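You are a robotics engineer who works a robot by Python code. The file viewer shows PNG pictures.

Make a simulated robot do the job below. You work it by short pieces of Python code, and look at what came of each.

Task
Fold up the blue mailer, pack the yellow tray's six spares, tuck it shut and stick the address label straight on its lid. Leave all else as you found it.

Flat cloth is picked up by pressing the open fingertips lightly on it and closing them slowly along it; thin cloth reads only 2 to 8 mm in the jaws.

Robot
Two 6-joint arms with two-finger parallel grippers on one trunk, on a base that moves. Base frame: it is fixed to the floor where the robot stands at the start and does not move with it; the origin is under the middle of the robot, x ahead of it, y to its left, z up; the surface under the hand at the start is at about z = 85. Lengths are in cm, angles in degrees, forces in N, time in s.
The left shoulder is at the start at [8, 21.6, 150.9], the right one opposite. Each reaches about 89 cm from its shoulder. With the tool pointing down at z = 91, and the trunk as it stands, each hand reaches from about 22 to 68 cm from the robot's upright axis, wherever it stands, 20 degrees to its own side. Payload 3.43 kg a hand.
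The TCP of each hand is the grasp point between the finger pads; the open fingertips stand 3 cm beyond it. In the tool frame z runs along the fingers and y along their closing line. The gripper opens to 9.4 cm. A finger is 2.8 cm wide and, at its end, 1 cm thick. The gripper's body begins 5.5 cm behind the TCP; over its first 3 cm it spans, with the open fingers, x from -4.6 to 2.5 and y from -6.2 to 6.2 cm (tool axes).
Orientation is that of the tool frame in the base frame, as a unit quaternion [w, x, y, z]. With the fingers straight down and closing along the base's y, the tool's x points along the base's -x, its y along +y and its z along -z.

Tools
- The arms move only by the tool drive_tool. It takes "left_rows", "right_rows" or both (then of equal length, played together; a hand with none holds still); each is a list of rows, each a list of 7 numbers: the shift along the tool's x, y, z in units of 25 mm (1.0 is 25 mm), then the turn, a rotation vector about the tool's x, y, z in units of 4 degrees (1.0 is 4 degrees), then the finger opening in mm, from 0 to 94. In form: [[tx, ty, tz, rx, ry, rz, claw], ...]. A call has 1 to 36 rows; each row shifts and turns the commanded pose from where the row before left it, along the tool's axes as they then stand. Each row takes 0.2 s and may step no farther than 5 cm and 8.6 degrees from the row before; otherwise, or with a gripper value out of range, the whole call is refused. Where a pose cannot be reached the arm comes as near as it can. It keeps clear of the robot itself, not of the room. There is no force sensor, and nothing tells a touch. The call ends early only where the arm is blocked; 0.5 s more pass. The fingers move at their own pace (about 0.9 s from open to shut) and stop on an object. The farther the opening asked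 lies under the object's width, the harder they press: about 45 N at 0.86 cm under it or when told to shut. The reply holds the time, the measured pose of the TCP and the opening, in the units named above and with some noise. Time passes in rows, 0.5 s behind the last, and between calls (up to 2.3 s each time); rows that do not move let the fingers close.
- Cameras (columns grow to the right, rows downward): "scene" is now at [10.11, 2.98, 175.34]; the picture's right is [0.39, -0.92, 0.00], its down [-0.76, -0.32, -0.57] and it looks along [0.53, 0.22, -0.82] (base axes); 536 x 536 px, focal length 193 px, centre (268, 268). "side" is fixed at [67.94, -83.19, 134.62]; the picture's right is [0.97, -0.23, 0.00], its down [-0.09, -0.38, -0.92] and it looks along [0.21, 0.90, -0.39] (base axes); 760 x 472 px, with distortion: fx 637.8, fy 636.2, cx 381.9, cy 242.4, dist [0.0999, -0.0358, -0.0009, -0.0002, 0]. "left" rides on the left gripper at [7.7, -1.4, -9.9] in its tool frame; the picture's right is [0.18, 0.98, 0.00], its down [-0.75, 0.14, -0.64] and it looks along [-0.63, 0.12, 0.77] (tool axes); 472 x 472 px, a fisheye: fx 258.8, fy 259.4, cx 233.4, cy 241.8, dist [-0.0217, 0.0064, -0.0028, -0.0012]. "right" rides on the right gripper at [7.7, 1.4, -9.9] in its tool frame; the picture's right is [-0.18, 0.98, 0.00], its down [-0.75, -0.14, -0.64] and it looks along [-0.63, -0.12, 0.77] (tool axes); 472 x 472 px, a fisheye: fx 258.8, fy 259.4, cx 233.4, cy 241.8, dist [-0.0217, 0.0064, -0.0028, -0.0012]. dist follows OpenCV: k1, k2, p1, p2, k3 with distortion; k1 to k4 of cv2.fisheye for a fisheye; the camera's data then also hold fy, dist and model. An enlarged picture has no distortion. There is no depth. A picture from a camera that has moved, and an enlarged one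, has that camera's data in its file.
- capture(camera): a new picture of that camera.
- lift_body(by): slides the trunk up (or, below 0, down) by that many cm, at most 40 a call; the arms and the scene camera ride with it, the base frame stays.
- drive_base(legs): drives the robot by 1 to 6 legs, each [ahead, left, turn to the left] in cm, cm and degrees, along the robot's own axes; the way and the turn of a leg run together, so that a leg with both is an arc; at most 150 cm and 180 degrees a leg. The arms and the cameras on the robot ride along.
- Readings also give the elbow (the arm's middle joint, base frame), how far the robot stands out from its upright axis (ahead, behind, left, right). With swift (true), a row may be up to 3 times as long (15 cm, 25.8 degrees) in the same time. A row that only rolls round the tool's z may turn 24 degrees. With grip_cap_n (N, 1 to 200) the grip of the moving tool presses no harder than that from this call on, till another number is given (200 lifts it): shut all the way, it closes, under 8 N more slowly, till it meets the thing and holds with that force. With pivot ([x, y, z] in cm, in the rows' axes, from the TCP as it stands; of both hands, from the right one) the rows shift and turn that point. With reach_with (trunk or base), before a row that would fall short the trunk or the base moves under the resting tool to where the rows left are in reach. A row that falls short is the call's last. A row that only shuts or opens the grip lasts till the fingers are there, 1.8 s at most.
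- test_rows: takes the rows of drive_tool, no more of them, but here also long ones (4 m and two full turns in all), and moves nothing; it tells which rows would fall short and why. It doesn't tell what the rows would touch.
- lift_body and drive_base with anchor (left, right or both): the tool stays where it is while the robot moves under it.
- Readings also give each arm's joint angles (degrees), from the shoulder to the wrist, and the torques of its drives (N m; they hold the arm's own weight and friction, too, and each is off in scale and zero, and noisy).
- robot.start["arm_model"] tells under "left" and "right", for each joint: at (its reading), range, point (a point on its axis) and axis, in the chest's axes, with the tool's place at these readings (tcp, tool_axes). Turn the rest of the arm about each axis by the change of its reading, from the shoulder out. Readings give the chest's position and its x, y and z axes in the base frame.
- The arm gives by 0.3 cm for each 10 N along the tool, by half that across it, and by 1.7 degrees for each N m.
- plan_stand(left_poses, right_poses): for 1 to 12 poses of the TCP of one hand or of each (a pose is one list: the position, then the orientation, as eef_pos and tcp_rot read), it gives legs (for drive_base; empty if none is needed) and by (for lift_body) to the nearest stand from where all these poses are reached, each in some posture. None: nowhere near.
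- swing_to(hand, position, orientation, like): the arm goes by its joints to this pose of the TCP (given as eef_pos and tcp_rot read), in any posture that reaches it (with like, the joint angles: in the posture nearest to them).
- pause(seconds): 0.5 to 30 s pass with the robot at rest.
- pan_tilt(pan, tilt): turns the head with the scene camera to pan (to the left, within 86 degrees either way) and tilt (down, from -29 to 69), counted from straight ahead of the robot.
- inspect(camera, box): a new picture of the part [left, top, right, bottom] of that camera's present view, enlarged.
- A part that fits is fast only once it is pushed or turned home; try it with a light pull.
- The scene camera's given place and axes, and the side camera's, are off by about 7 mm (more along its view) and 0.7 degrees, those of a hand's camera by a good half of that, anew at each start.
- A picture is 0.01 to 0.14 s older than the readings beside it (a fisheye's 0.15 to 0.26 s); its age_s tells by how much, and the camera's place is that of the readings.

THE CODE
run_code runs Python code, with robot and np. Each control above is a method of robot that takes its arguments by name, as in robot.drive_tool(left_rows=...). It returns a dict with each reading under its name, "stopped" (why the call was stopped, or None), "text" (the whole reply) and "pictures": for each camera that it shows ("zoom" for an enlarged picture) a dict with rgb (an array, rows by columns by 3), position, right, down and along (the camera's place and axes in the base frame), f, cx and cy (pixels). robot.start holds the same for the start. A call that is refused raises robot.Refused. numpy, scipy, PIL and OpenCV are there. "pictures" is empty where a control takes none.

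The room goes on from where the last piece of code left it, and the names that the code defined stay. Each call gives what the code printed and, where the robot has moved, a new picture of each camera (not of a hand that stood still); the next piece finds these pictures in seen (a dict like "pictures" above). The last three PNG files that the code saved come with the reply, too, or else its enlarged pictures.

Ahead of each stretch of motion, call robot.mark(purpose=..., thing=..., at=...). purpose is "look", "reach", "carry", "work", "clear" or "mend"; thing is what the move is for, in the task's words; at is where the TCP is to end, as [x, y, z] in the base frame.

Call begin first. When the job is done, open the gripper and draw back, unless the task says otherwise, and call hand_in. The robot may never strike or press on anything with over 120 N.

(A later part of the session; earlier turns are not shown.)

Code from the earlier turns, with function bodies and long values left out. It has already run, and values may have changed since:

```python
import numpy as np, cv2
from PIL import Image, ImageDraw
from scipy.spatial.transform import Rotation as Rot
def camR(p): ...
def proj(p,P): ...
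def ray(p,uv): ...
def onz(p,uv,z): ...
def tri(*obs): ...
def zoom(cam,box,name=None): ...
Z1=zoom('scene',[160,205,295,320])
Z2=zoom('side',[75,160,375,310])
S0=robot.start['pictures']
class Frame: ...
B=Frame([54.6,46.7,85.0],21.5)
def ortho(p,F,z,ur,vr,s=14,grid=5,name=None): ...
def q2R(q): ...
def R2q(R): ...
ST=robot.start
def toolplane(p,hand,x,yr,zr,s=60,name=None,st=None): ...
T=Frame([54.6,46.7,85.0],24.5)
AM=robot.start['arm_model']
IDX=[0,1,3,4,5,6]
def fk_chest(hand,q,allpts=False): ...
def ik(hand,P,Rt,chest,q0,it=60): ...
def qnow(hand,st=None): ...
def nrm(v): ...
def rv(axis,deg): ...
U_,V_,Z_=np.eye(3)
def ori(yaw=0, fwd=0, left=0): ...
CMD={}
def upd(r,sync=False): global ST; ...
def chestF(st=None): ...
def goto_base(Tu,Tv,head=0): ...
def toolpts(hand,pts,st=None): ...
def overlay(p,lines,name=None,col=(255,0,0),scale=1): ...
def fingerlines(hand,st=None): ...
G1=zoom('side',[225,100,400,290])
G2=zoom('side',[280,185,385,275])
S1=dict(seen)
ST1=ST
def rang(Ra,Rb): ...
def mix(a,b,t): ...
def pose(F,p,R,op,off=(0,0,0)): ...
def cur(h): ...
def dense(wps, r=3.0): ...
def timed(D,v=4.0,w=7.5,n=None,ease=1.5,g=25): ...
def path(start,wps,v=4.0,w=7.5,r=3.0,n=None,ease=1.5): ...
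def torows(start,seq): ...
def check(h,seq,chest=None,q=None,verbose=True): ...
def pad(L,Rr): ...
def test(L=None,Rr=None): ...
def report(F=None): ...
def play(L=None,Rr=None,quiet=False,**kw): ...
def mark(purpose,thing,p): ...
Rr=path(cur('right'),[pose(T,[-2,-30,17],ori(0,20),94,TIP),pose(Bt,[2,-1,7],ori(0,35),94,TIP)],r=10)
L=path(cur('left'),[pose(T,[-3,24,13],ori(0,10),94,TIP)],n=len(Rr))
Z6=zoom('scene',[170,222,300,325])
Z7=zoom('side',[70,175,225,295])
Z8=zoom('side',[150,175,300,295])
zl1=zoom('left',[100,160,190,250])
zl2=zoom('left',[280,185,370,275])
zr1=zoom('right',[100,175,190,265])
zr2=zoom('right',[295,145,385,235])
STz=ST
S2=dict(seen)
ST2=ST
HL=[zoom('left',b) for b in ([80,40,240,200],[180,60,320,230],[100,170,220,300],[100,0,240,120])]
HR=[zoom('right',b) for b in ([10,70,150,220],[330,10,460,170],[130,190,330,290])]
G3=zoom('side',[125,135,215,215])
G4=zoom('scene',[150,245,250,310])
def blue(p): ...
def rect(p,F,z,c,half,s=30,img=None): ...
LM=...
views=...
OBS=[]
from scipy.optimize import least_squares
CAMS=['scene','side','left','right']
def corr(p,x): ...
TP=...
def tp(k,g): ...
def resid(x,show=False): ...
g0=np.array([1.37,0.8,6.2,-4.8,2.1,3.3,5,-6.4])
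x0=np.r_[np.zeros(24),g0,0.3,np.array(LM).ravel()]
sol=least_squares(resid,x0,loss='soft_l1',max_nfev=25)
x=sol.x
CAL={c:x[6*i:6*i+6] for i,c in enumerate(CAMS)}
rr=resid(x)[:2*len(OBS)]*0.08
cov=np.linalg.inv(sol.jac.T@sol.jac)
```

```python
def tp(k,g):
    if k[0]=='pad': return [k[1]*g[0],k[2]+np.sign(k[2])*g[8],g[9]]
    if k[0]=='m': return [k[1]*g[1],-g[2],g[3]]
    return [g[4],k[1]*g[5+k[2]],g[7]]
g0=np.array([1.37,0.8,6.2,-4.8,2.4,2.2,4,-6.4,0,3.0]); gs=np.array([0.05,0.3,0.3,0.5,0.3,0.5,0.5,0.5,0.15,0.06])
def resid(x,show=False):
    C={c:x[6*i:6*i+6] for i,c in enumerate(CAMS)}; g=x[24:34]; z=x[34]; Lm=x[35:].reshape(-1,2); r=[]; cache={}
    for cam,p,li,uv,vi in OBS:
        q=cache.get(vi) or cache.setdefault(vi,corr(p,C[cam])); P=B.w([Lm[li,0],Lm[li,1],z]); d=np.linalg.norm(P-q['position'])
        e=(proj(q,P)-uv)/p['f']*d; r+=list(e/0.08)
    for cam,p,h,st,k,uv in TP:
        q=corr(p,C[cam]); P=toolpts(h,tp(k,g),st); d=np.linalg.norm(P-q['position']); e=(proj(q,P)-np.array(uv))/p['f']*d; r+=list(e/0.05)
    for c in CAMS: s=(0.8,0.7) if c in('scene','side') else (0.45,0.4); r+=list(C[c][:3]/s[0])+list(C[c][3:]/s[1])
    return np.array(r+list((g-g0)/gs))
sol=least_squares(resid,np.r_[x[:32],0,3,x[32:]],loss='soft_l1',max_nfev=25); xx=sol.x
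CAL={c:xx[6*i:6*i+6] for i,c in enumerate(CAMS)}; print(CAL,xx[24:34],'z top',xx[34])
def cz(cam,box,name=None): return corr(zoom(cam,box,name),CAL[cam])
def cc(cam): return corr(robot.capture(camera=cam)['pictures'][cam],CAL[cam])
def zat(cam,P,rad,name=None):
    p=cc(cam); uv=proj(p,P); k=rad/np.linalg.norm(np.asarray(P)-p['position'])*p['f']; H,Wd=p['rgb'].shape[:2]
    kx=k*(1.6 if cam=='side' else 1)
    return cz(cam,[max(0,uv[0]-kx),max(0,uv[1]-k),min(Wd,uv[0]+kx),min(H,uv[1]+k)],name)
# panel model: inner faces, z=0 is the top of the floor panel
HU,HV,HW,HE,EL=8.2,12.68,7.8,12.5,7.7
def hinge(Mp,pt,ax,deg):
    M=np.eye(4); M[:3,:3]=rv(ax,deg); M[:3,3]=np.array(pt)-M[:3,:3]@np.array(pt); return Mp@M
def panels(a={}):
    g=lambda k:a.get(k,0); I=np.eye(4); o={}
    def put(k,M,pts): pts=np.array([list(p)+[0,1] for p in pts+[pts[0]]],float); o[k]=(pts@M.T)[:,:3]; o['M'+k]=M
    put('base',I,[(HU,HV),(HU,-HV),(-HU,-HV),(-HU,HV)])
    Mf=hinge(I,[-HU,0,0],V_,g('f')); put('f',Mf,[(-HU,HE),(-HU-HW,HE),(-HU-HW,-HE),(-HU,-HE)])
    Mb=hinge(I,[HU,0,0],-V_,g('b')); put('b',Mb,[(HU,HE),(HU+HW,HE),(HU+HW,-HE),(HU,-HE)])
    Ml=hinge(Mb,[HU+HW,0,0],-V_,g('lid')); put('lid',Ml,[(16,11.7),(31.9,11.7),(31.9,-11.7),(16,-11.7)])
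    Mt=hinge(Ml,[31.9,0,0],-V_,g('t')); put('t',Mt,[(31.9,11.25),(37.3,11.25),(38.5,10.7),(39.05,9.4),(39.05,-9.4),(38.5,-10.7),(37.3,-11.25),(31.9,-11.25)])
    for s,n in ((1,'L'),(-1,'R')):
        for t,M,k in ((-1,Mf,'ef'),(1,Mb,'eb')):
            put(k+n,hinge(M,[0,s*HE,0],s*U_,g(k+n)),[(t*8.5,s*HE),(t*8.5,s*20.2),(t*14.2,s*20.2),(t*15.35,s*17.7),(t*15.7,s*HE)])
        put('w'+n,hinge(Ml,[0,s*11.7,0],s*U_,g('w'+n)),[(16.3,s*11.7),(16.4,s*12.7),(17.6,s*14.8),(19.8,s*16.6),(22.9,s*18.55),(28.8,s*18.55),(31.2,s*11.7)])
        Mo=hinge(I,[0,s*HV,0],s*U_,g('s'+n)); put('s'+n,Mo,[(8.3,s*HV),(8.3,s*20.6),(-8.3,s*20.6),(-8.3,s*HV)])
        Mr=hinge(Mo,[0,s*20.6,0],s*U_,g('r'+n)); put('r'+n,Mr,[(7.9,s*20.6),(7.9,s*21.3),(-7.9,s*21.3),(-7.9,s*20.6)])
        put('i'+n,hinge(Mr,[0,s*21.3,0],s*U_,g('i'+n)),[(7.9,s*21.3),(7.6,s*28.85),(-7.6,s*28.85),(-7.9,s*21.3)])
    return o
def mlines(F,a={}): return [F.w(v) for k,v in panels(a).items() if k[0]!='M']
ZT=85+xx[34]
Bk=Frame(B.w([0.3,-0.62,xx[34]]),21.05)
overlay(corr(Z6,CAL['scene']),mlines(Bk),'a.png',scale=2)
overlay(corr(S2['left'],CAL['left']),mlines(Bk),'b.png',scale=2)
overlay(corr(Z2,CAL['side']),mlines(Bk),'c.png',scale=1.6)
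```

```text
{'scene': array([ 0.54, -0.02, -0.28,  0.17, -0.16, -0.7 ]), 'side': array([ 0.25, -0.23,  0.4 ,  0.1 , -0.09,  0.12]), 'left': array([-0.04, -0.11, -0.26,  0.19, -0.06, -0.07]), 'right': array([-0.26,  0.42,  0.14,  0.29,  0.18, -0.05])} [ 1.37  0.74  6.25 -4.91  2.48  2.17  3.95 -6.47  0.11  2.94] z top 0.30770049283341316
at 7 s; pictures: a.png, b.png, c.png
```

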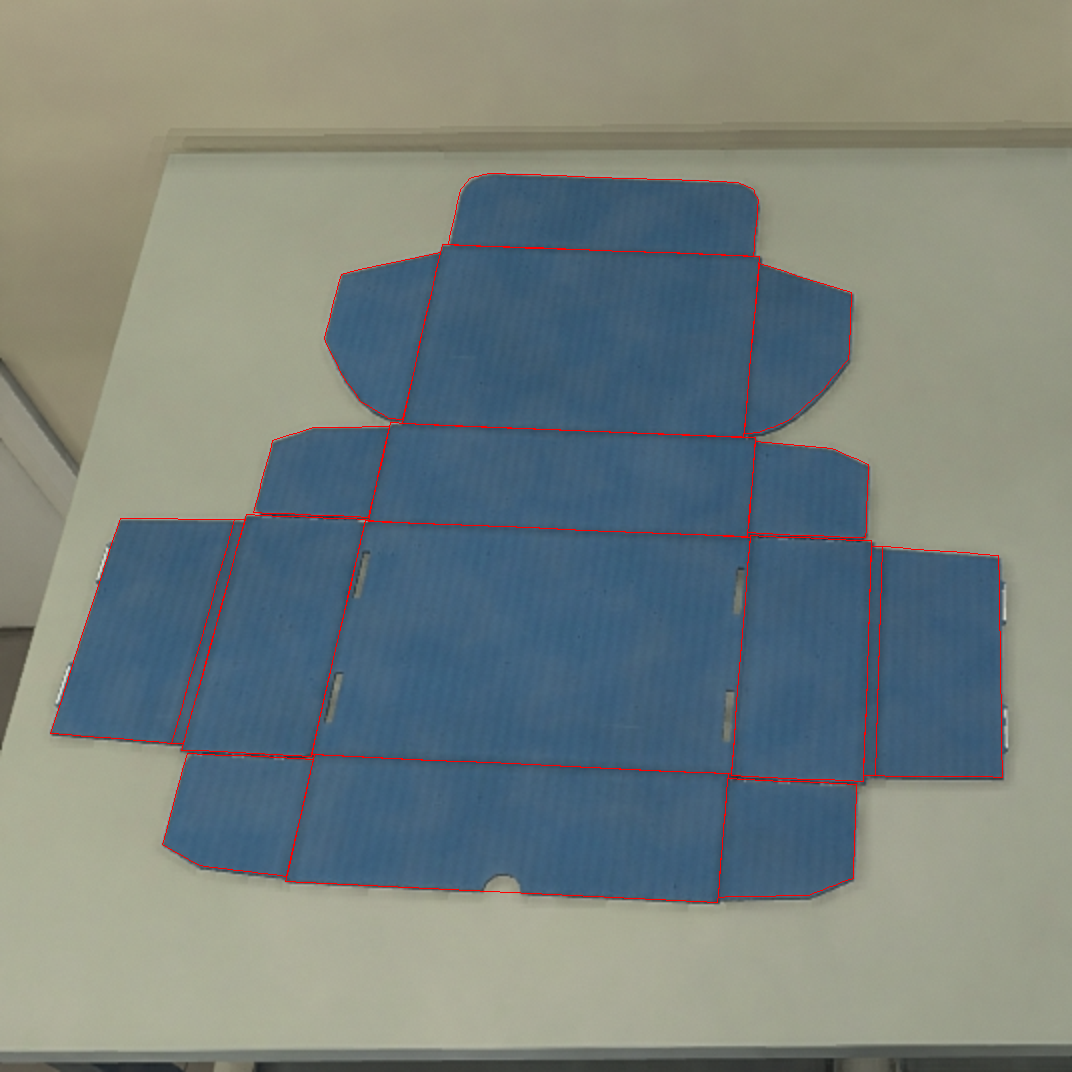

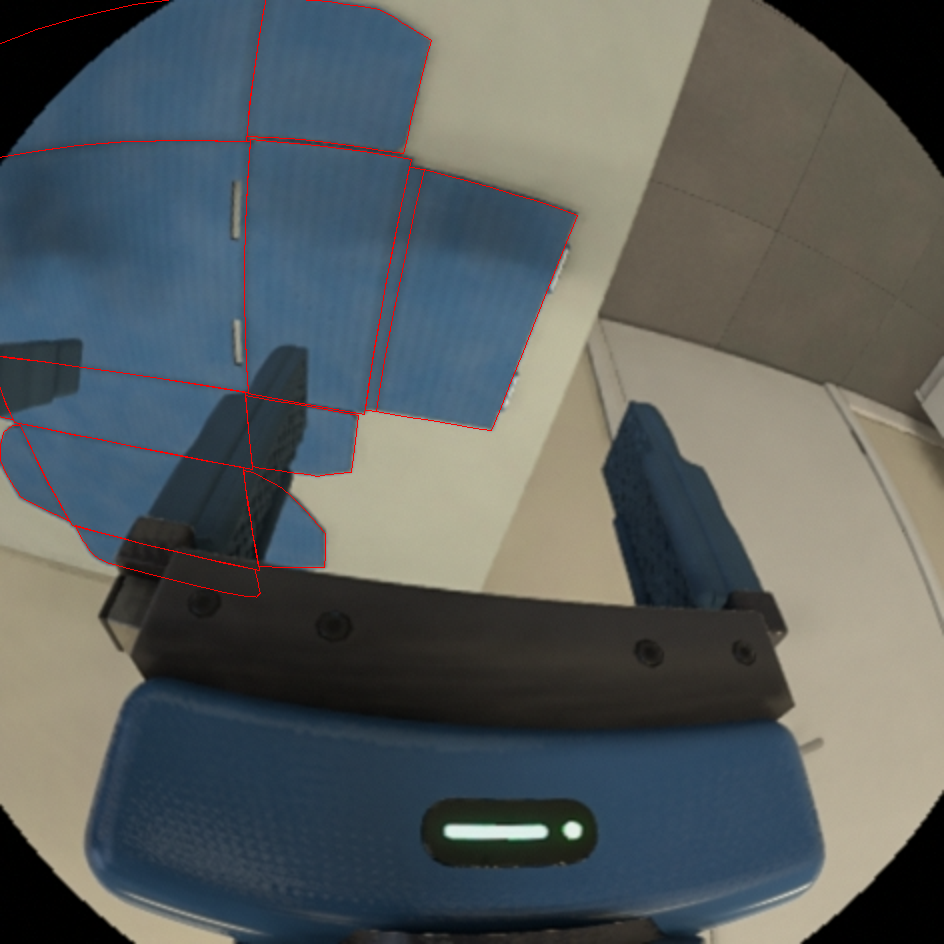

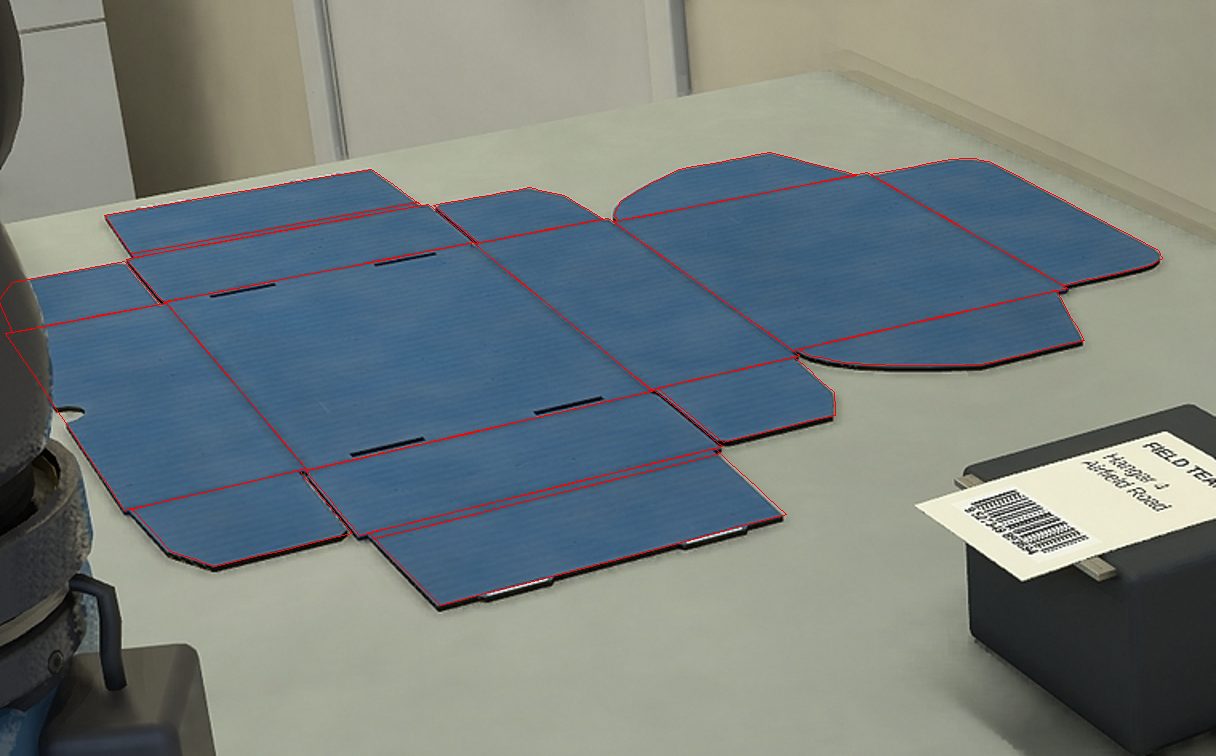

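```python
def force(h,st,ref):
    ch=chestF(st); p,R,pts,axs=fk_chest(h,qnow(h,st),True); J=np.cross(axs,(p+R@np.array([0,0,3.])-pts)/100)
    d=(np.array(st[h+'_joint torques'])-np.array(ref[h+'_joint torques']))[IDX]; w=np.array([1,0.7,1.2,3,3,3.])
    return -np.linalg.lstsq(J*w[:,None],d*w,rcond=None)[0]
CX=(1.35,0,2.95)
Rr=path(cur('right'),[pose(Bk,[0,-1,1.0],ori(0,35),94,CX)],v=2.5)
Rr+=path(Rr[-1],[pose(Bk,[0,-1,-0.25],ori(0,35),94,CX)],v=0.6,ease=1)
check('right',Rr); ref=ST
mark('reach','blue mailer',Rr[-1])
play(None,Rr)
print(force('right',ST,ref),Bk.l(toolpts('right',[[1.35,5,2.95],[1.35,-5,2.95]])))
p=zat('side',Bk.w([0,-1,2]),8); overlay(p,fingerlines('right')+mlines(Bk),'a.png')
```

```text
right rows 8 ik err 0.32 margin 6 jump 8 lowest(elbow/wrist/cam) 4.5 q end [-47.  44.   8. -46. -38.  84.]
left at [-3.44 24.12 15.92] meas-cmd [ 0.08  0.12 -0.03] rot err 0.3 open 9.4 tq [-0.1, 11.49, 0.01, 5.02, 0.18, 0.2, -0.05]
right at [-0.44 -1.56  3.59] meas-cmd [-0.06  0.04  0.34] rot err 0.2 open 9.37 tq [1.81, 19.08, -0.8, 4.19, -0.17, -0.31, 0.16]
t 9.5 chest z 150.81
[ 2.76  1.67 -0.95] [[-0.07  4.03  0.08]
 [-0.08 -5.97  0.09]]
at 9 s; pictures: scene, right, side, a.png
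```

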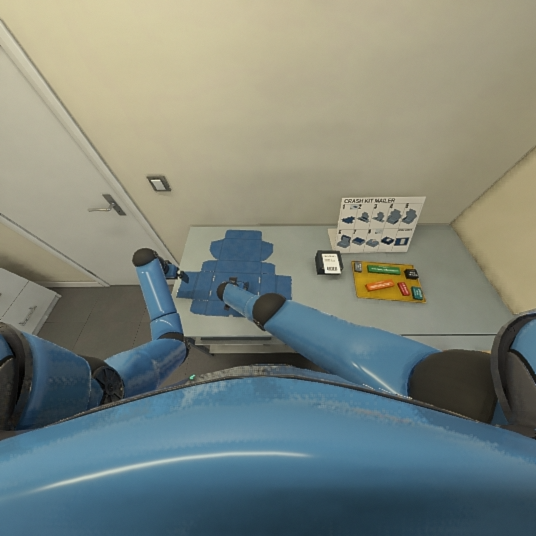

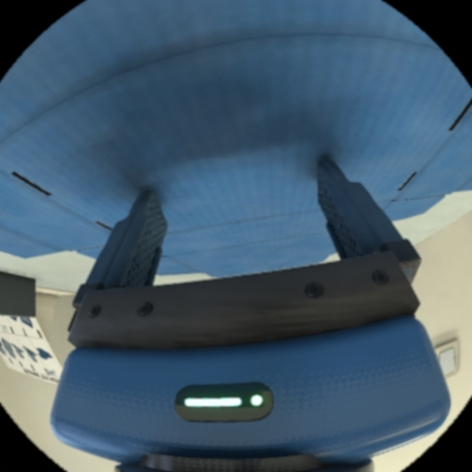

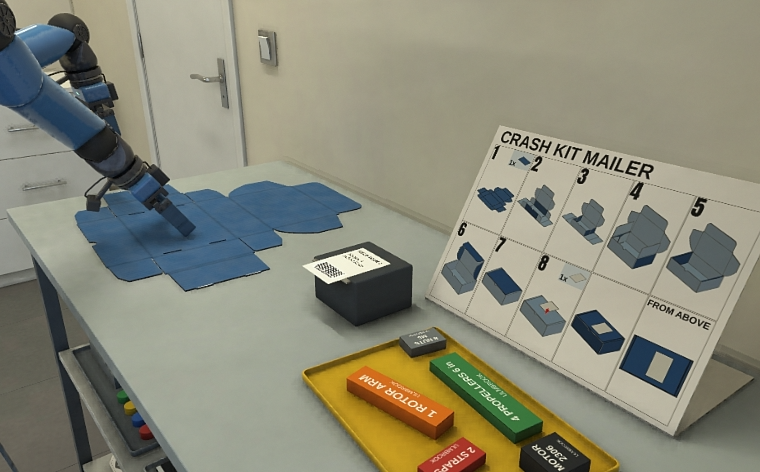

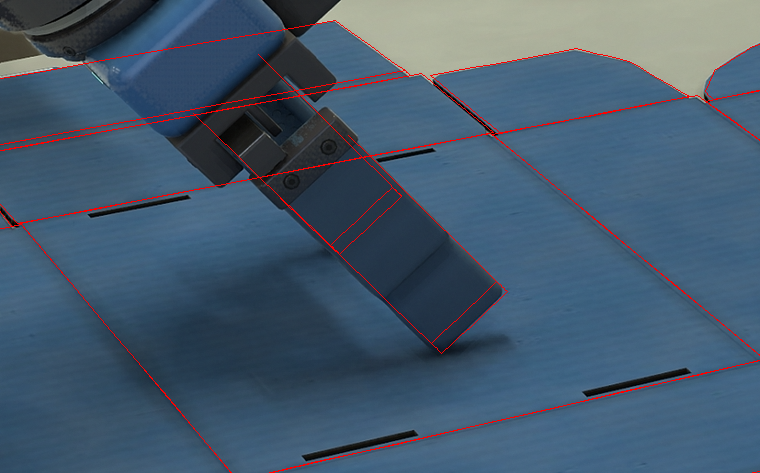

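```python
print(ST['right_joint angles'])
Bf=Frame(T.w([-12,-18,ZT-85]),24.5)
Rr=path(cur('right'),[pose(Bk,[-0.6,-1.7,-0.35],ori(0,35),94,CX),pose(Bf,[-0.3,-1.3,-0.35],ori(0,35),94,CX)],v=1.8,r=0.5)
L=path(cur('left'),[pose(Bf,[21,20.5,11],ori(0,12,-6),50,(0,2.5,3))],n=len(Rr))
q1=check('right',Rr); q2=check('left',L)
ch=chestF(); ch.o[2]-=12; check('left',L[-1:],ch,q2[-1]); check('right',Rr[-1:],ch,q1[-1])
check('left',[pose(Bf,[24.6,19.5,-0.45],ori(0,0,-6),50,(0,2.5,3))],ch,q2[-1])
test(L,Rr)
```

```text
[-47.3, 43.6, 0.0, 10.3, -44.3, -39.3, 82.5]
right rows 14 ik err 119.71 margin 0 jump 116 lowest(elbow/wrist/cam) 4.4 q end [ -18.  104.    2. -162. -115.  172.]
left rows 14 ik err 0.01 margin 19 jump 3 lowest(elbow/wrist/cam) 20.9 q end [ -3.  26.  70.   5. -84.   3.]
left rows 1 ik err 0.00 margin 12 jump 20 lowest(elbow/wrist/cam) 16.9 q end [  -3.   29.   87.    5. -103.    5.]
right rows 1 ik err 103.83 margin 0 jump 26 lowest(elbow/wrist/cam) 4.4 q end [ -18.   89.   28. -164. -113.  170.]
left rows 1 ik err 0.00 margin 32 jump 33 lowest(elbow/wrist/cam) 11.6 q end [ -3.  46.  37.   6. -83.   2.]
every row is in reach
at 9 s; pictures: scene, side
```

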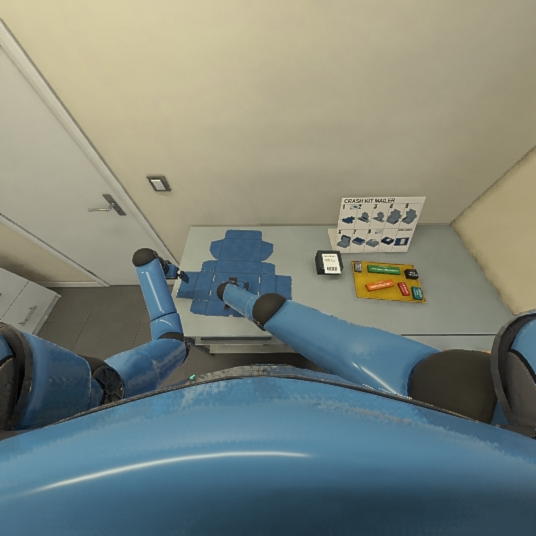

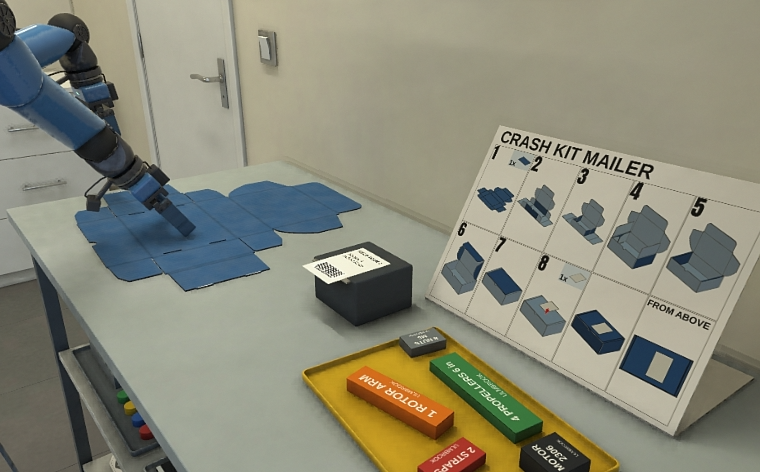

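```python
def ik(hand,P,Rt,chest,q0,it=80):
    Pc=chest.l(P); Rc=chest.R.T@Rt; q=np.array(q0,float)
    lo=np.array([AM[hand]['range'][i][0] for i in IDX]); hi=np.array([AM[hand]['range'][i][1] for i in IDX]); lo[2]=13
    for k in range(it):
        p,R,pts,axs=fk_chest(hand,q,True)
        e=np.r_[Pc-p,20*Rot.from_matrix(Rc@R.T).as_rotvec()]
        if np.linalg.norm(e)<0.01: break
        J=np.r_[np.cross(axs,p-pts).T,20*axs.T]
        dq=np.degrees(np.linalg.solve(J.T@J+2*np.eye(6),J.T@e)); dq*=min(1,10/np.abs(dq).max())
        q=np.clip(q+dq,lo,hi)
    return q,float(np.linalg.norm(e)),float(np.min(np.minimum(q-lo,hi-q)))
q1=check('right',Rr); check('right',Rr[-1:],ch,q1[-1])
mark('carry','blue mailer',Rr[-1])
play(L,Rr)
print(Bf.l(toolpts('right',[[1.35,5,2.95],[1.35,-5,2.95]])))
p=cz('scene',[175,235,325,365]); overlay(p,mlines(Bf),'a.png',scale=1.8)
```

```text
right rows 14 ik err 0.01 margin 7 jump 15 lowest(elbow/wrist/cam) 4.4 q end [-41.  -8.  87. -27. -55.  52.]
right rows 1 ik err 0.00 margin 36 jump 24 lowest(elbow/wrist/cam) 4.4 q end [-41. -10. 111. -23. -74.  42.]
left at [ 8.42  0.37 14.4 ] meas-cmd [ 0.05  0.05 -0.09] rot err 0.3 open 4.98 tq [-0.14, 13.83, -0.18, 5.13, 0.18, 0.31, -0.1]
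right at [-12.9  -19.34   3.49] meas-cmd [-0.02 -0.04  0.34] rot err 0.3 open 9.38 tq [1.31, 7.54, -0.78, 6.23, -0.19, 0.14, 0.19]
t 13.3 chest z 150.9
[[-0.32  3.65 -0.02]
 [-0.34 -6.35  0.  ]]
at 13 s; pictures: scene, right, left, side, a.png
```

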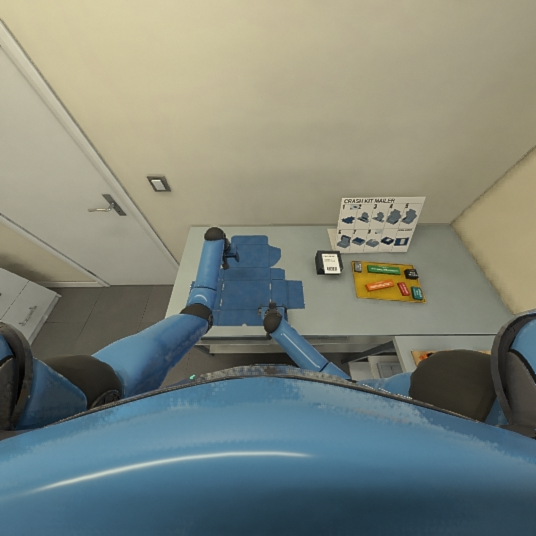

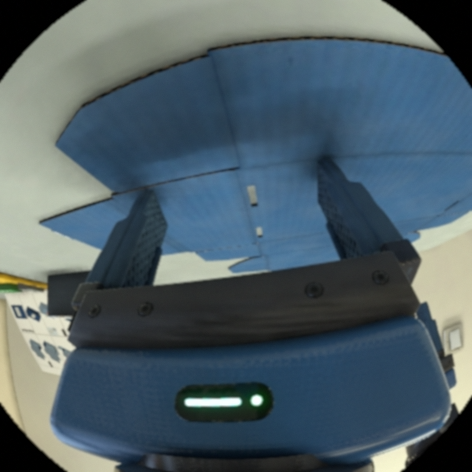

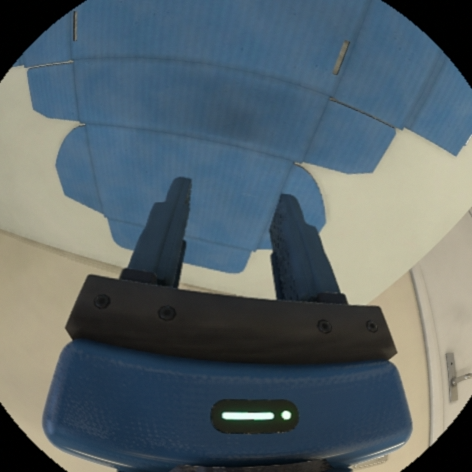

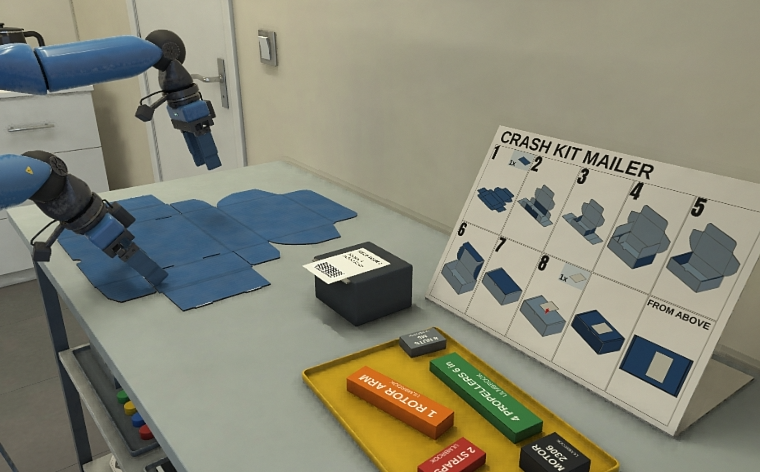

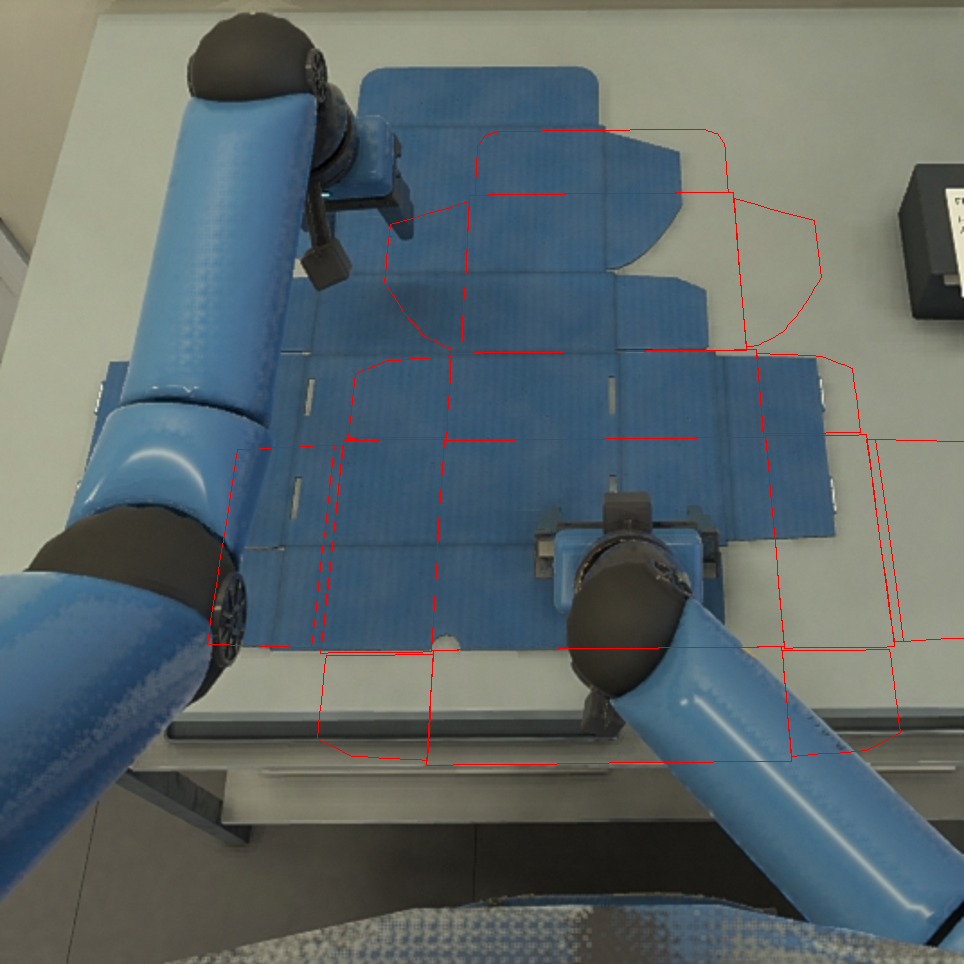

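```python
Z1c=corr(Z1,CAL['scene'])
LMk=[Bk.l(B.w([a,b,0.3]))[:2] for a,b in xx[35:].reshape(-1,2)]
def fitflat(F,pics,search=1.3,ids=None,thr=0.88):
    A=[];Bq=[]
    for p in pics:
        for li,c in enumerate(LMk):
            if ids is not None and li not in ids: continue
            hw=2.2 if li<4 else 1.5
            t,ok=rect(Z1c,Bk,0,c,hw); im,ok2=rect(p,F,0,c,hw+search)
            if not(ok and ok2): continue
            m=cv2.matchTemplate(cv2.GaussianBlur(im,(0,0),2),cv2.GaussianBlur(t,(0,0),2),cv2.TM_CCOEFF_NORMED); _,mx,_,loc=cv2.minMaxLoc(m); n=m.shape[0]//2
            if mx<thr or min(loc)==0 or max(loc)==2*n: continue
            A.append(c); Bq.append([c[0]-(loc[1]-n)/30,c[1]-(loc[0]-n)/30])
    A=np.array(A);Bq=np.array(Bq)
    f=lambda x:((A@rv(Z_,x[2])[:2,:2].T+x[:2])-Bq).ravel()
    s=least_squares(f,[0,0,0.],loss='cauchy',f_scale=0.08); G=Frame(F.w([s.x[0],s.x[1],0]),F.deg+s.x[2])
    print('n',len(A),'median res %.2f'%np.median(np.abs(s.fun)),'centre T',T.l(G.o),'heading %.2f'%G.deg); return G
ps=[p,cz('side',[50,180,230,320]),cz('side',[180,180,370,320]),cc('left')]
Bc=fitflat(Frame(T.w([-4.0,-6.3,ZT-85]),24.3),ps); Bc=fitflat(Bc,ps,0.5)
print(Bc.l(toolpts('right',[[1.35,5,2.95],[1.35,-5,2.95]])))
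p=cz('right',[90,140,220,250],'a.png'); p=zat('side',toolpts('right',[1.35,-2,2.95]),5,'b.png')
```

```text
n 47 median res 0.03 centre T [-4.12 -6.35  0.31] heading 24.24
n 49 median res 0.03 centre T [-4.12 -6.34  0.31] heading 24.23
[[ -8.16  -8.05  -0.02]
 [ -8.13 -18.05   0.  ]]
at 13 s; pictures: a.png, b.png
```

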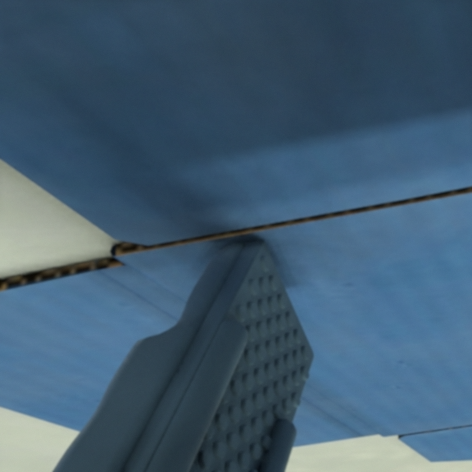

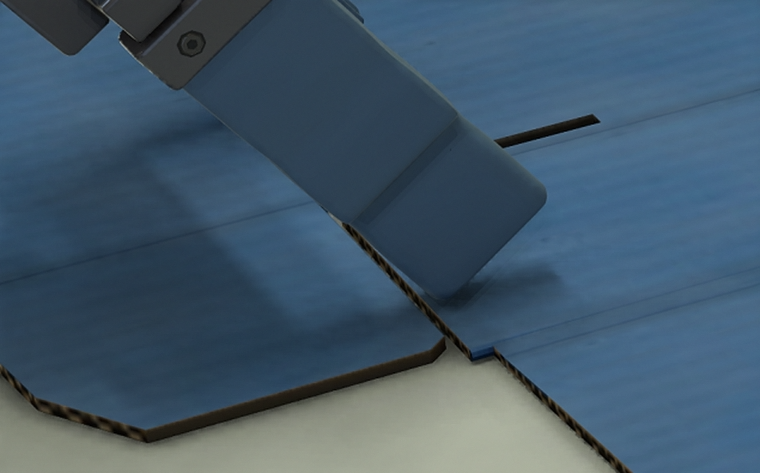

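```python
c0=Bc.l(CMD['right'][0]+CMD['right'][1]@np.array(CX)); print(c0)
Rr=path(cur('right'),[pose(Bf,[c0[0]-0.1,c0[1]-0.1,-0.4],ori(0,35),94,CX)],v=1.3)
check('right',Rr); test(None,Rr)
mark('carry','blue mailer',Rr[-1])
play(None,Rr)
p=cz('scene',[175,235,325,365]); overlay(p,mlines(Bf),'a.png',scale=1.8)
```

```text
[ -8.12 -13.    -0.35]
right rows 13 ik err 0.01 margin 38 jump 2 lowest(elbow/wrist/cam) 4.3 q end [-27. -28. 102. -22. -45.  39.]
every row is in reach
left at [ 8.4   0.34 14.55] meas-cmd [0.02 0.02 0.06] rot err 0.3 open 4.98 tq [-0.13, 14.05, 0.05, 5.63, 0.2, 0.32, -0.05]
right at [-20.87 -31.21   3.62] meas-cmd [-0.06 -0.1   0.52] rot err 0.5 open 9.38 tq [1.89, -1.13, -0.85, 4.23, -0.13, -0.51, -0.03]
t 16.5 chest z 150.85
at 17 s; pictures: scene, right, side, a.png
```

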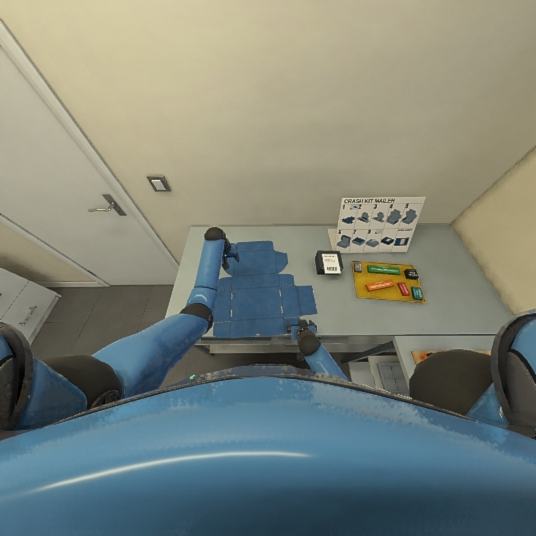

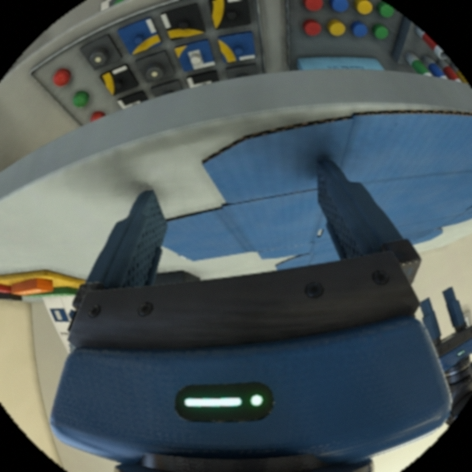

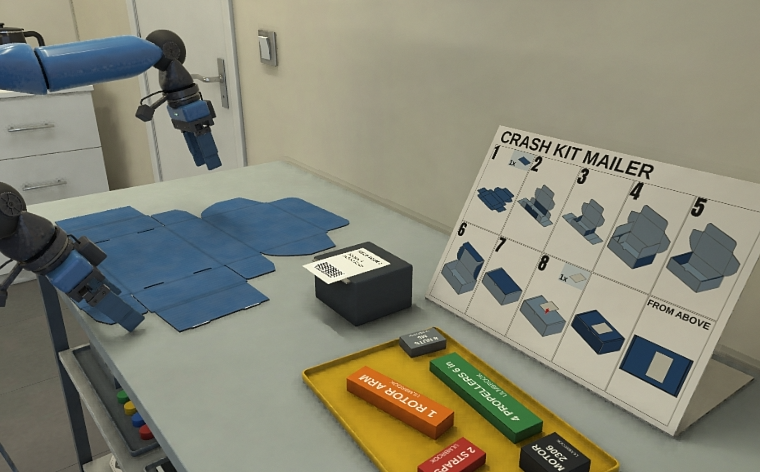

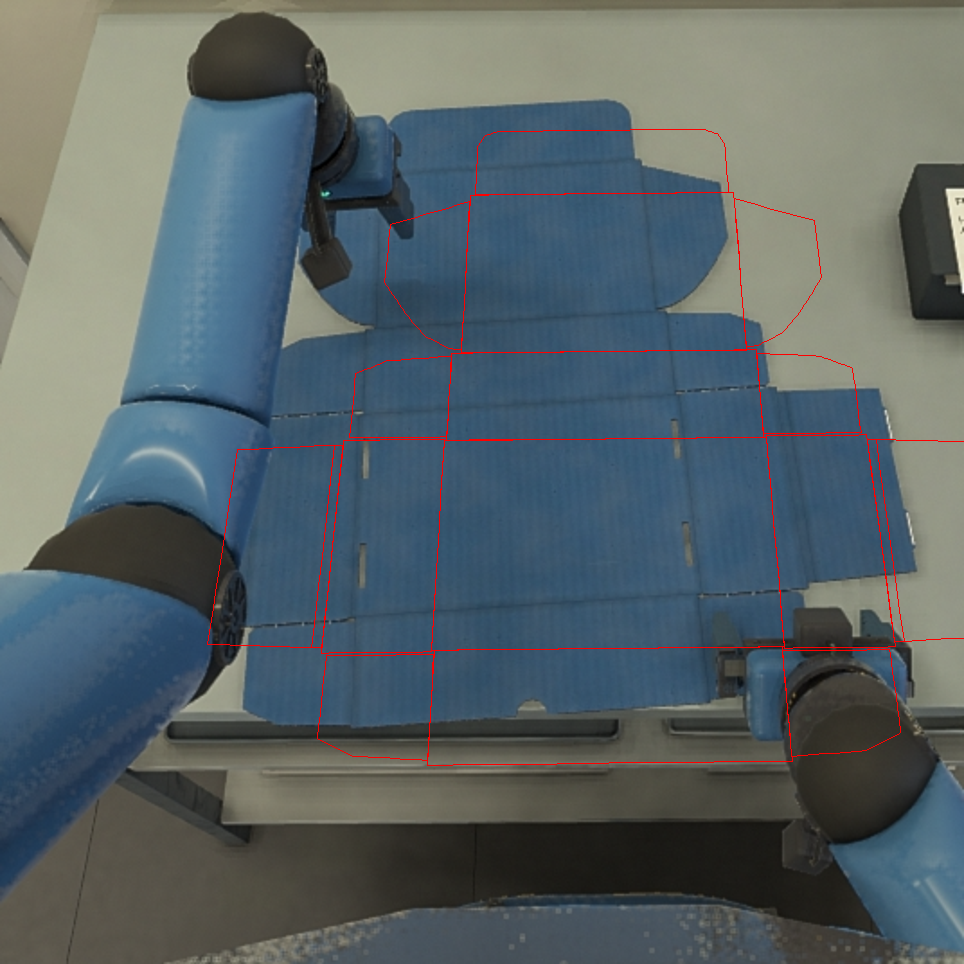

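```python
ps=[p,cz('side',[50,180,230,330]),cz('side',[180,180,370,330]),cc('left')]
Bc=fitflat(Frame(T.w([-8.0,-11.8,ZT-85]),27.3),ps); Bc=fitflat(Bc,ps,0.5)
overlay(ps[-1],mlines(Bc),'a.png',scale=2)
for uv in [(300,713),(600,710),(900,706)]: print('bench edge',T.l(onz(p,np.array(uv)/1.8,85)))
for z in (15,20,25,30,35): print(z,'shelf',T.l(onz(p,np.array((560,822))/1.8,z)),'base',T.l(onz(p,np.array((560,893))/1.8,z)))
Rr=path(cur('right'),[(CMD['right'][0]+[0,0,2.2],CMD['right'][1],94),pose(Bc,[2,0,2.5],ori(0,35),94,CX),pose(Bc,[3,1,1.3],ori(0,35),94,CX)],r=2)
L=path(cur('left'),[pose(Bc,[23.5,20.3,9],ori(0,24,-6),50,(0,2.6,3))],n=len(Rr))
q1=check('right',Rr); q2=check('left',L)
for dz in (-16,-18,-20,-22):
    ch=chestF(); ch.o[2]+=dz; print(dz); check('right',Rr[-1:],ch,q1[-1])
    check('left',path(L[-1],[pose(Bc,[24.2,19.5,2],ori(0,0,-6),50,(0,2.6,3)),pose(Bc,[24.2,19.5,-0.45],ori(0,0,-6),50,(0,2.6,3))]),ch,q2[-1])
```

```text
n 47 median res 0.03 centre T [ -8.76 -11.61   0.31] heading 27.89
n 48 median res 0.03 centre T [ -8.76 -11.61   0.31] heading 27.91
bench edge [-24.41   3.67   0.  ]
bench edge [-24.42 -17.4    0.  ]
bench edge [-24.37 -38.48   0.  ]
15 shelf [-21.68 -12.47 -70.  ] base [-29.3  -12.52 -70.  ]
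20 shelf [-22.39 -12.62 -65.  ] base [-29.77 -12.67 -65.  ]
25 shelf [-23.11 -12.78 -60.  ] base [-30.25 -12.82 -60.  ]
30 shelf [-23.82 -12.93 -55.  ] base [-30.73 -12.98 -55.  ]
35 shelf [-24.53 -13.09 -50.  ] base [-31.2  -13.13 -50.  ]
right rows 9 ik err 0.00 margin 38 jump 7 lowest(elbow/wrist/cam) 5.6 q end [-44.   8.  72. -27. -55.  51.]
left rows 9 ik err 0.01 margin 32 jump 3 lowest(elbow/wrist/cam) 16.2 q end [  5.  26.  63.   7. -66.  -2.]
-16
right rows 1 ik err 0.00 margin 33 jump 30 lowest(elbow/wrist/cam) 6.0 q end [-44.   8. 102. -22. -82.  38.]
left rows 6 ik err 0.01 margin 20 jump 28 lowest(elbow/wrist/cam) 11.6 q end [  4.  49.  38.   6. -87.  -1.]
-18
right rows 1 ik err 0.00 margin 30 jump 33 lowest(elbow/wrist/cam) 5.5 q end [-44.   8. 105. -22. -85.  37.]
left rows 6 ik err 0.00 margin 17 jump 31 lowest(elbow/wrist/cam) 11.6 q end [  4.  48.  43.   6. -91.  -1.]
-20
right rows 1 ik err 0.00 margin 26 jump 35 lowest(elbow/wrist/cam) 3.7 q end [-44.   9. 107. -22. -89.  35.]
left rows 6 ik err 0.01 margin 14 jump 34 lowest(elbow/wrist/cam) 10.4 q end [  4.  48.  48.   6. -95.  -0.]
-22
right rows 1 ik err 0.00 margin 23 jump 37 lowest(elbow/wrist/cam) 1.9 q end [-44.  10. 110. -22. -92.  34.]
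left rows 6 ik err 0.01 margin 11 jump 36 lowest(elbow/wrist/cam) 9.0 q end [  4.  48.  51.   6. -99.   0.]
at 17 s; pictures: a.png
```

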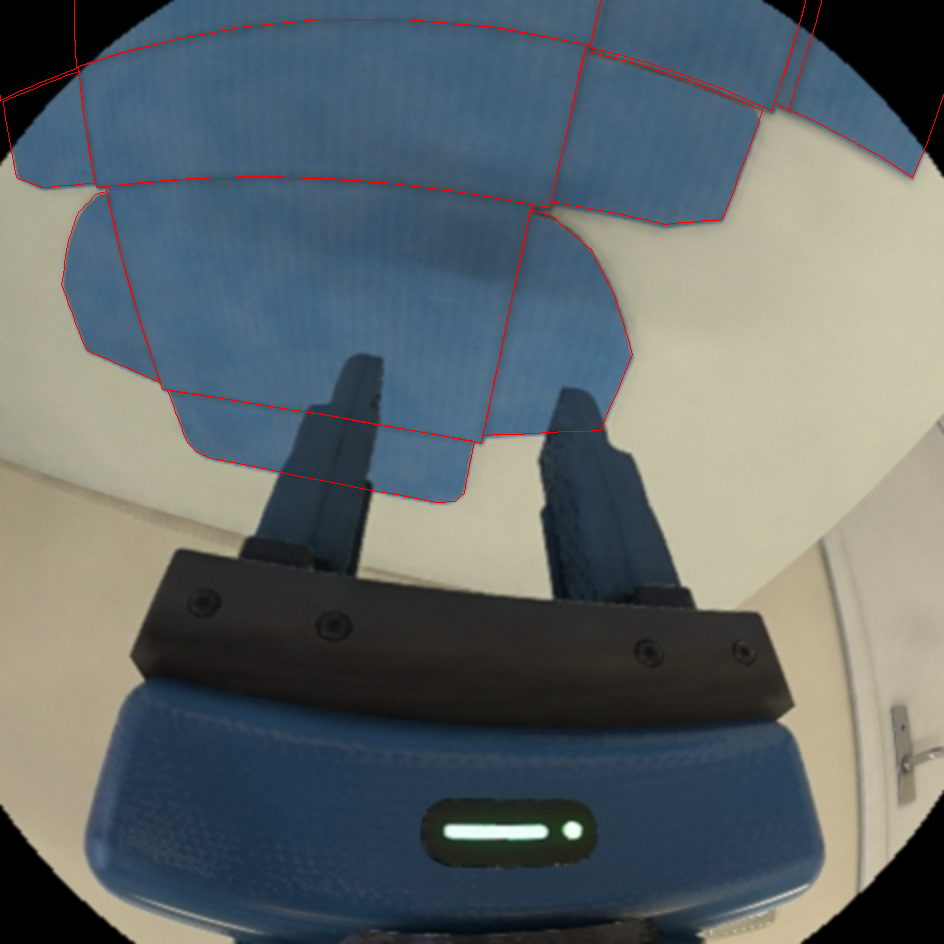

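```python
Rr=path(cur('right'),[(CMD['right'][0]+[0,0,2.4],CMD['right'][1],94),pose(Bc,[0.5,-1,2.5],ori(0,35),94,CX),pose(Bc,[1.5,0,1.5],ori(0,35),94,CX)],r=2)
L=path(cur('left'),[pose(Bc,[23.0,21.0,8],ori(0,18,-3.5),94,(0,4.75,3))],n=len(Rr))
check('right',Rr); check('left',L)
mark('reach','blue mailer',Rr[-1])
play(L,Rr)
r=upd(robot.lift_body(by=-16,anchor='both')); print(r['text']); report()
```

```text
right rows 8 ik err 0.00 margin 38 jump 7 lowest(elbow/wrist/cam) 5.7 q end [-44.   5.  76. -27. -57.  50.]
left rows 8 ik err 0.01 margin 32 jump 2 lowest(elbow/wrist/cam) 16.6 q end [  2.  30.  57.   3. -69.   1.]
left at [12.36  6.28 11.59] meas-cmd [0.06 0.18 0.14] rot err 0.4 open 9.4 tq [0.42, 14.81, 0.0, 5.7, 0.04, 0.4, -0.04]
right at [ -8.01 -11.62   5.21] meas-cmd [-0.16 -0.05  0.21] rot err 0.3 open 9.38 tq [1.83, 10.92, -1.01, 6.52, -0.28, 0.21, 0.11]
t 18.6 chest z 150.85
time: 21.6
left_eef_pos: [63.29, 57.57, 96.58]
left_tcp_rot: [0.161, -0.245, 0.956, 0.008]
left_opening: 9.4
left_joint angles: [2.5, 32.0, 0.0, 82.6, 3.3, -96.3, 2.3]
left_joint torques: [0.19, 15.14, 0.27, 4.76, 0.14, 0.52, -0.06]
left_elbow: [30.21, 41.69, 106.03]
right_eef_pos: [52.09, 32.91, 90.3]
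right_tcp_rot: [0.291, -0.233, 0.925, 0.074]
right_opening: 9.38
right_joint angles: [-43.9, 4.7, 0.0, 106.7, -21.8, -83.8, 37.3]
right_joint torques: [1.34, 11.5, -0.8, 6.26, -0.34, 0.31, 0.19]
right_elbow: [30.32, -1.54, 99.01]
trunk travel left (down, up): [-68.0, 16.0]
robot x, y, heading: [11.75, 8.49, 24.5]
stands out: [69.8, 39.7, 38.1, 35.4]
chest position: [11.81, 8.6, 134.89]
chest axes: [[0.9091, 0.4166, -0.0003], [-0.4166, 0.9091, -0.0001], [0.0003, 0.0002, 1.0]]
head pan, tilt: [0.0, 58.0]
left at [12.42  6.29 11.58] meas-cmd [0.12 0.19 0.13] rot err 0.4 open 9.4 tq [0.19, 15.14, 0.27, 4.76, 0.14, 0.52, -0.06]
right at [ -8.   -11.51   5.3 ] meas-cmd [-0.16  0.05  0.3 ] rot err 0.4 open 9.38 tq [1.34, 11.5, -0.8, 6.26, -0.34, 0.31, 0.19]
t 21.6 chest z 134.89
at 22 s; pictures: scene, right, left, side
```

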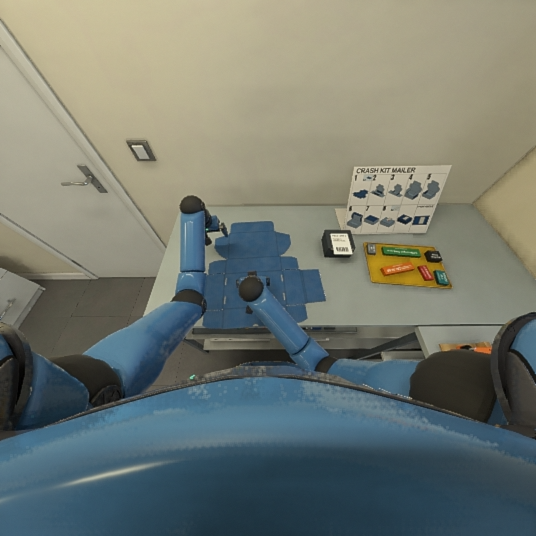

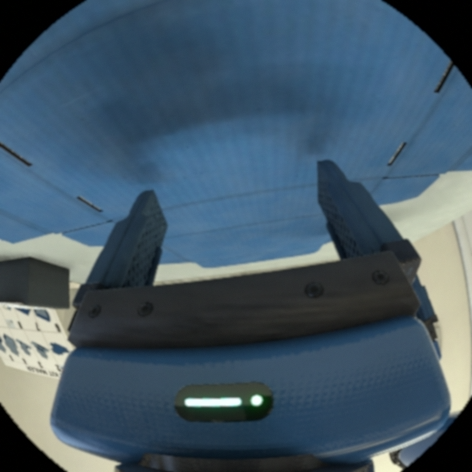

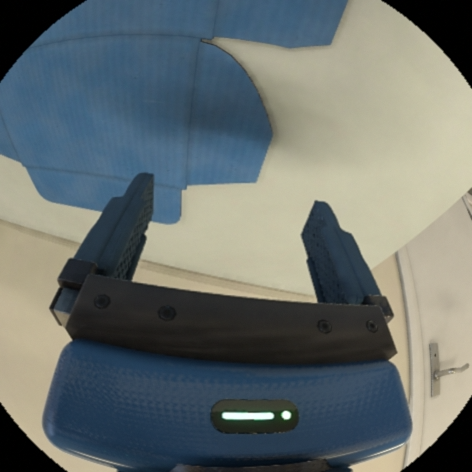

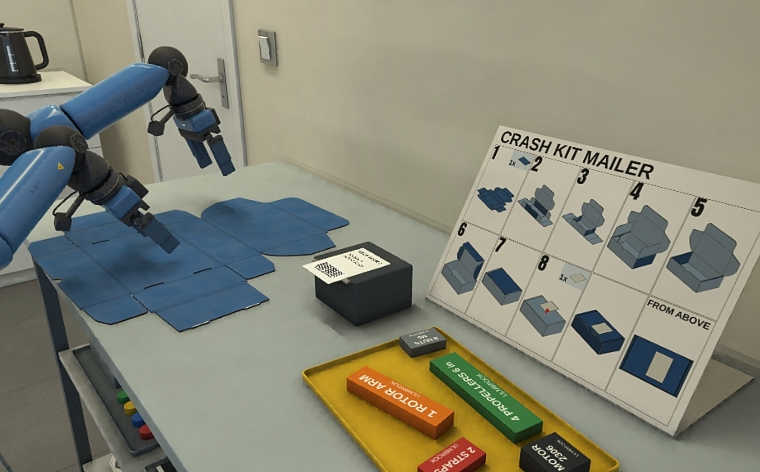

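```python
upd(ST,True)
PL=(0,4.75,3)
L=path(cur('left'),[pose(Bc,[24.1,19.5,1.2],ori(0,0,-3.5),94,PL)],v=2.5)
L+=path(L[-1],[pose(Bc,[24.1,19.3,-0.42],ori(0,0,-3.5),94,PL)],v=0.7,ease=1)
Rr=path(cur('right'),[pose(Bc,[1.5,0,-0.55],ori(0,35),94,CX)],v=0.6)
check('left',L); check('right',Rr); ref=ST
mark('reach','blue mailer lid wing',L[-1])
play(L,Rr)
print(Bc.l(toolpts('left',[[0,4.75,3],[0,-4.75,3]])),Bc.l(toolpts('right',[[1.35,5,2.95],[1.35,-5,2.95]])))
print(force('right',ST,ref))
p=zat('side',Bc.w([24,15,1]),6); overlay(p,fingerlines('left')+mlines(Bc),'a.png',scale=1.3)
p=cz('left',[250,140,380,270]); overlay(p,fingerlines('left')+mlines(Bc),'b.png',scale=1.5)
```

```text
left rows 9 ik err 0.01 margin 19 jump 12 lowest(elbow/wrist/cam) 11.6 q end [  1.  48.  39.   4. -87.   2.]
right rows 6 ik err 0.01 margin 32 jump 1 lowest(elbow/wrist/cam) 4.2 q end [-44.   4. 103. -22. -80.  39.]
left at [14.36  4.28  3.27] meas-cmd [-0.06 -0.25  0.1 ] rot err 0.3 open 9.4 tq [-0.47, 17.6, 0.18, 4.53, 0.1, 0.52, -0.12]
right at [ -7.73 -11.56   3.63] meas-cmd [ 0.12 -0.    0.68] rot err 0.4 open 9.38 tq [0.55, 6.91, -0.73, 1.17, 0.92, -0.44, 0.29]
t 23.6 chest z 134.84
[[24.02 19.07 -0.3 ]
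 [24.01  9.58  0.24]] [[ 1.65  4.99  0.14]
 [ 1.62 -5.01  0.13]]
[-1.65 -2.51 12.86]
at 24 s; pictures: scene, right, left, side, a.png, b.png
```

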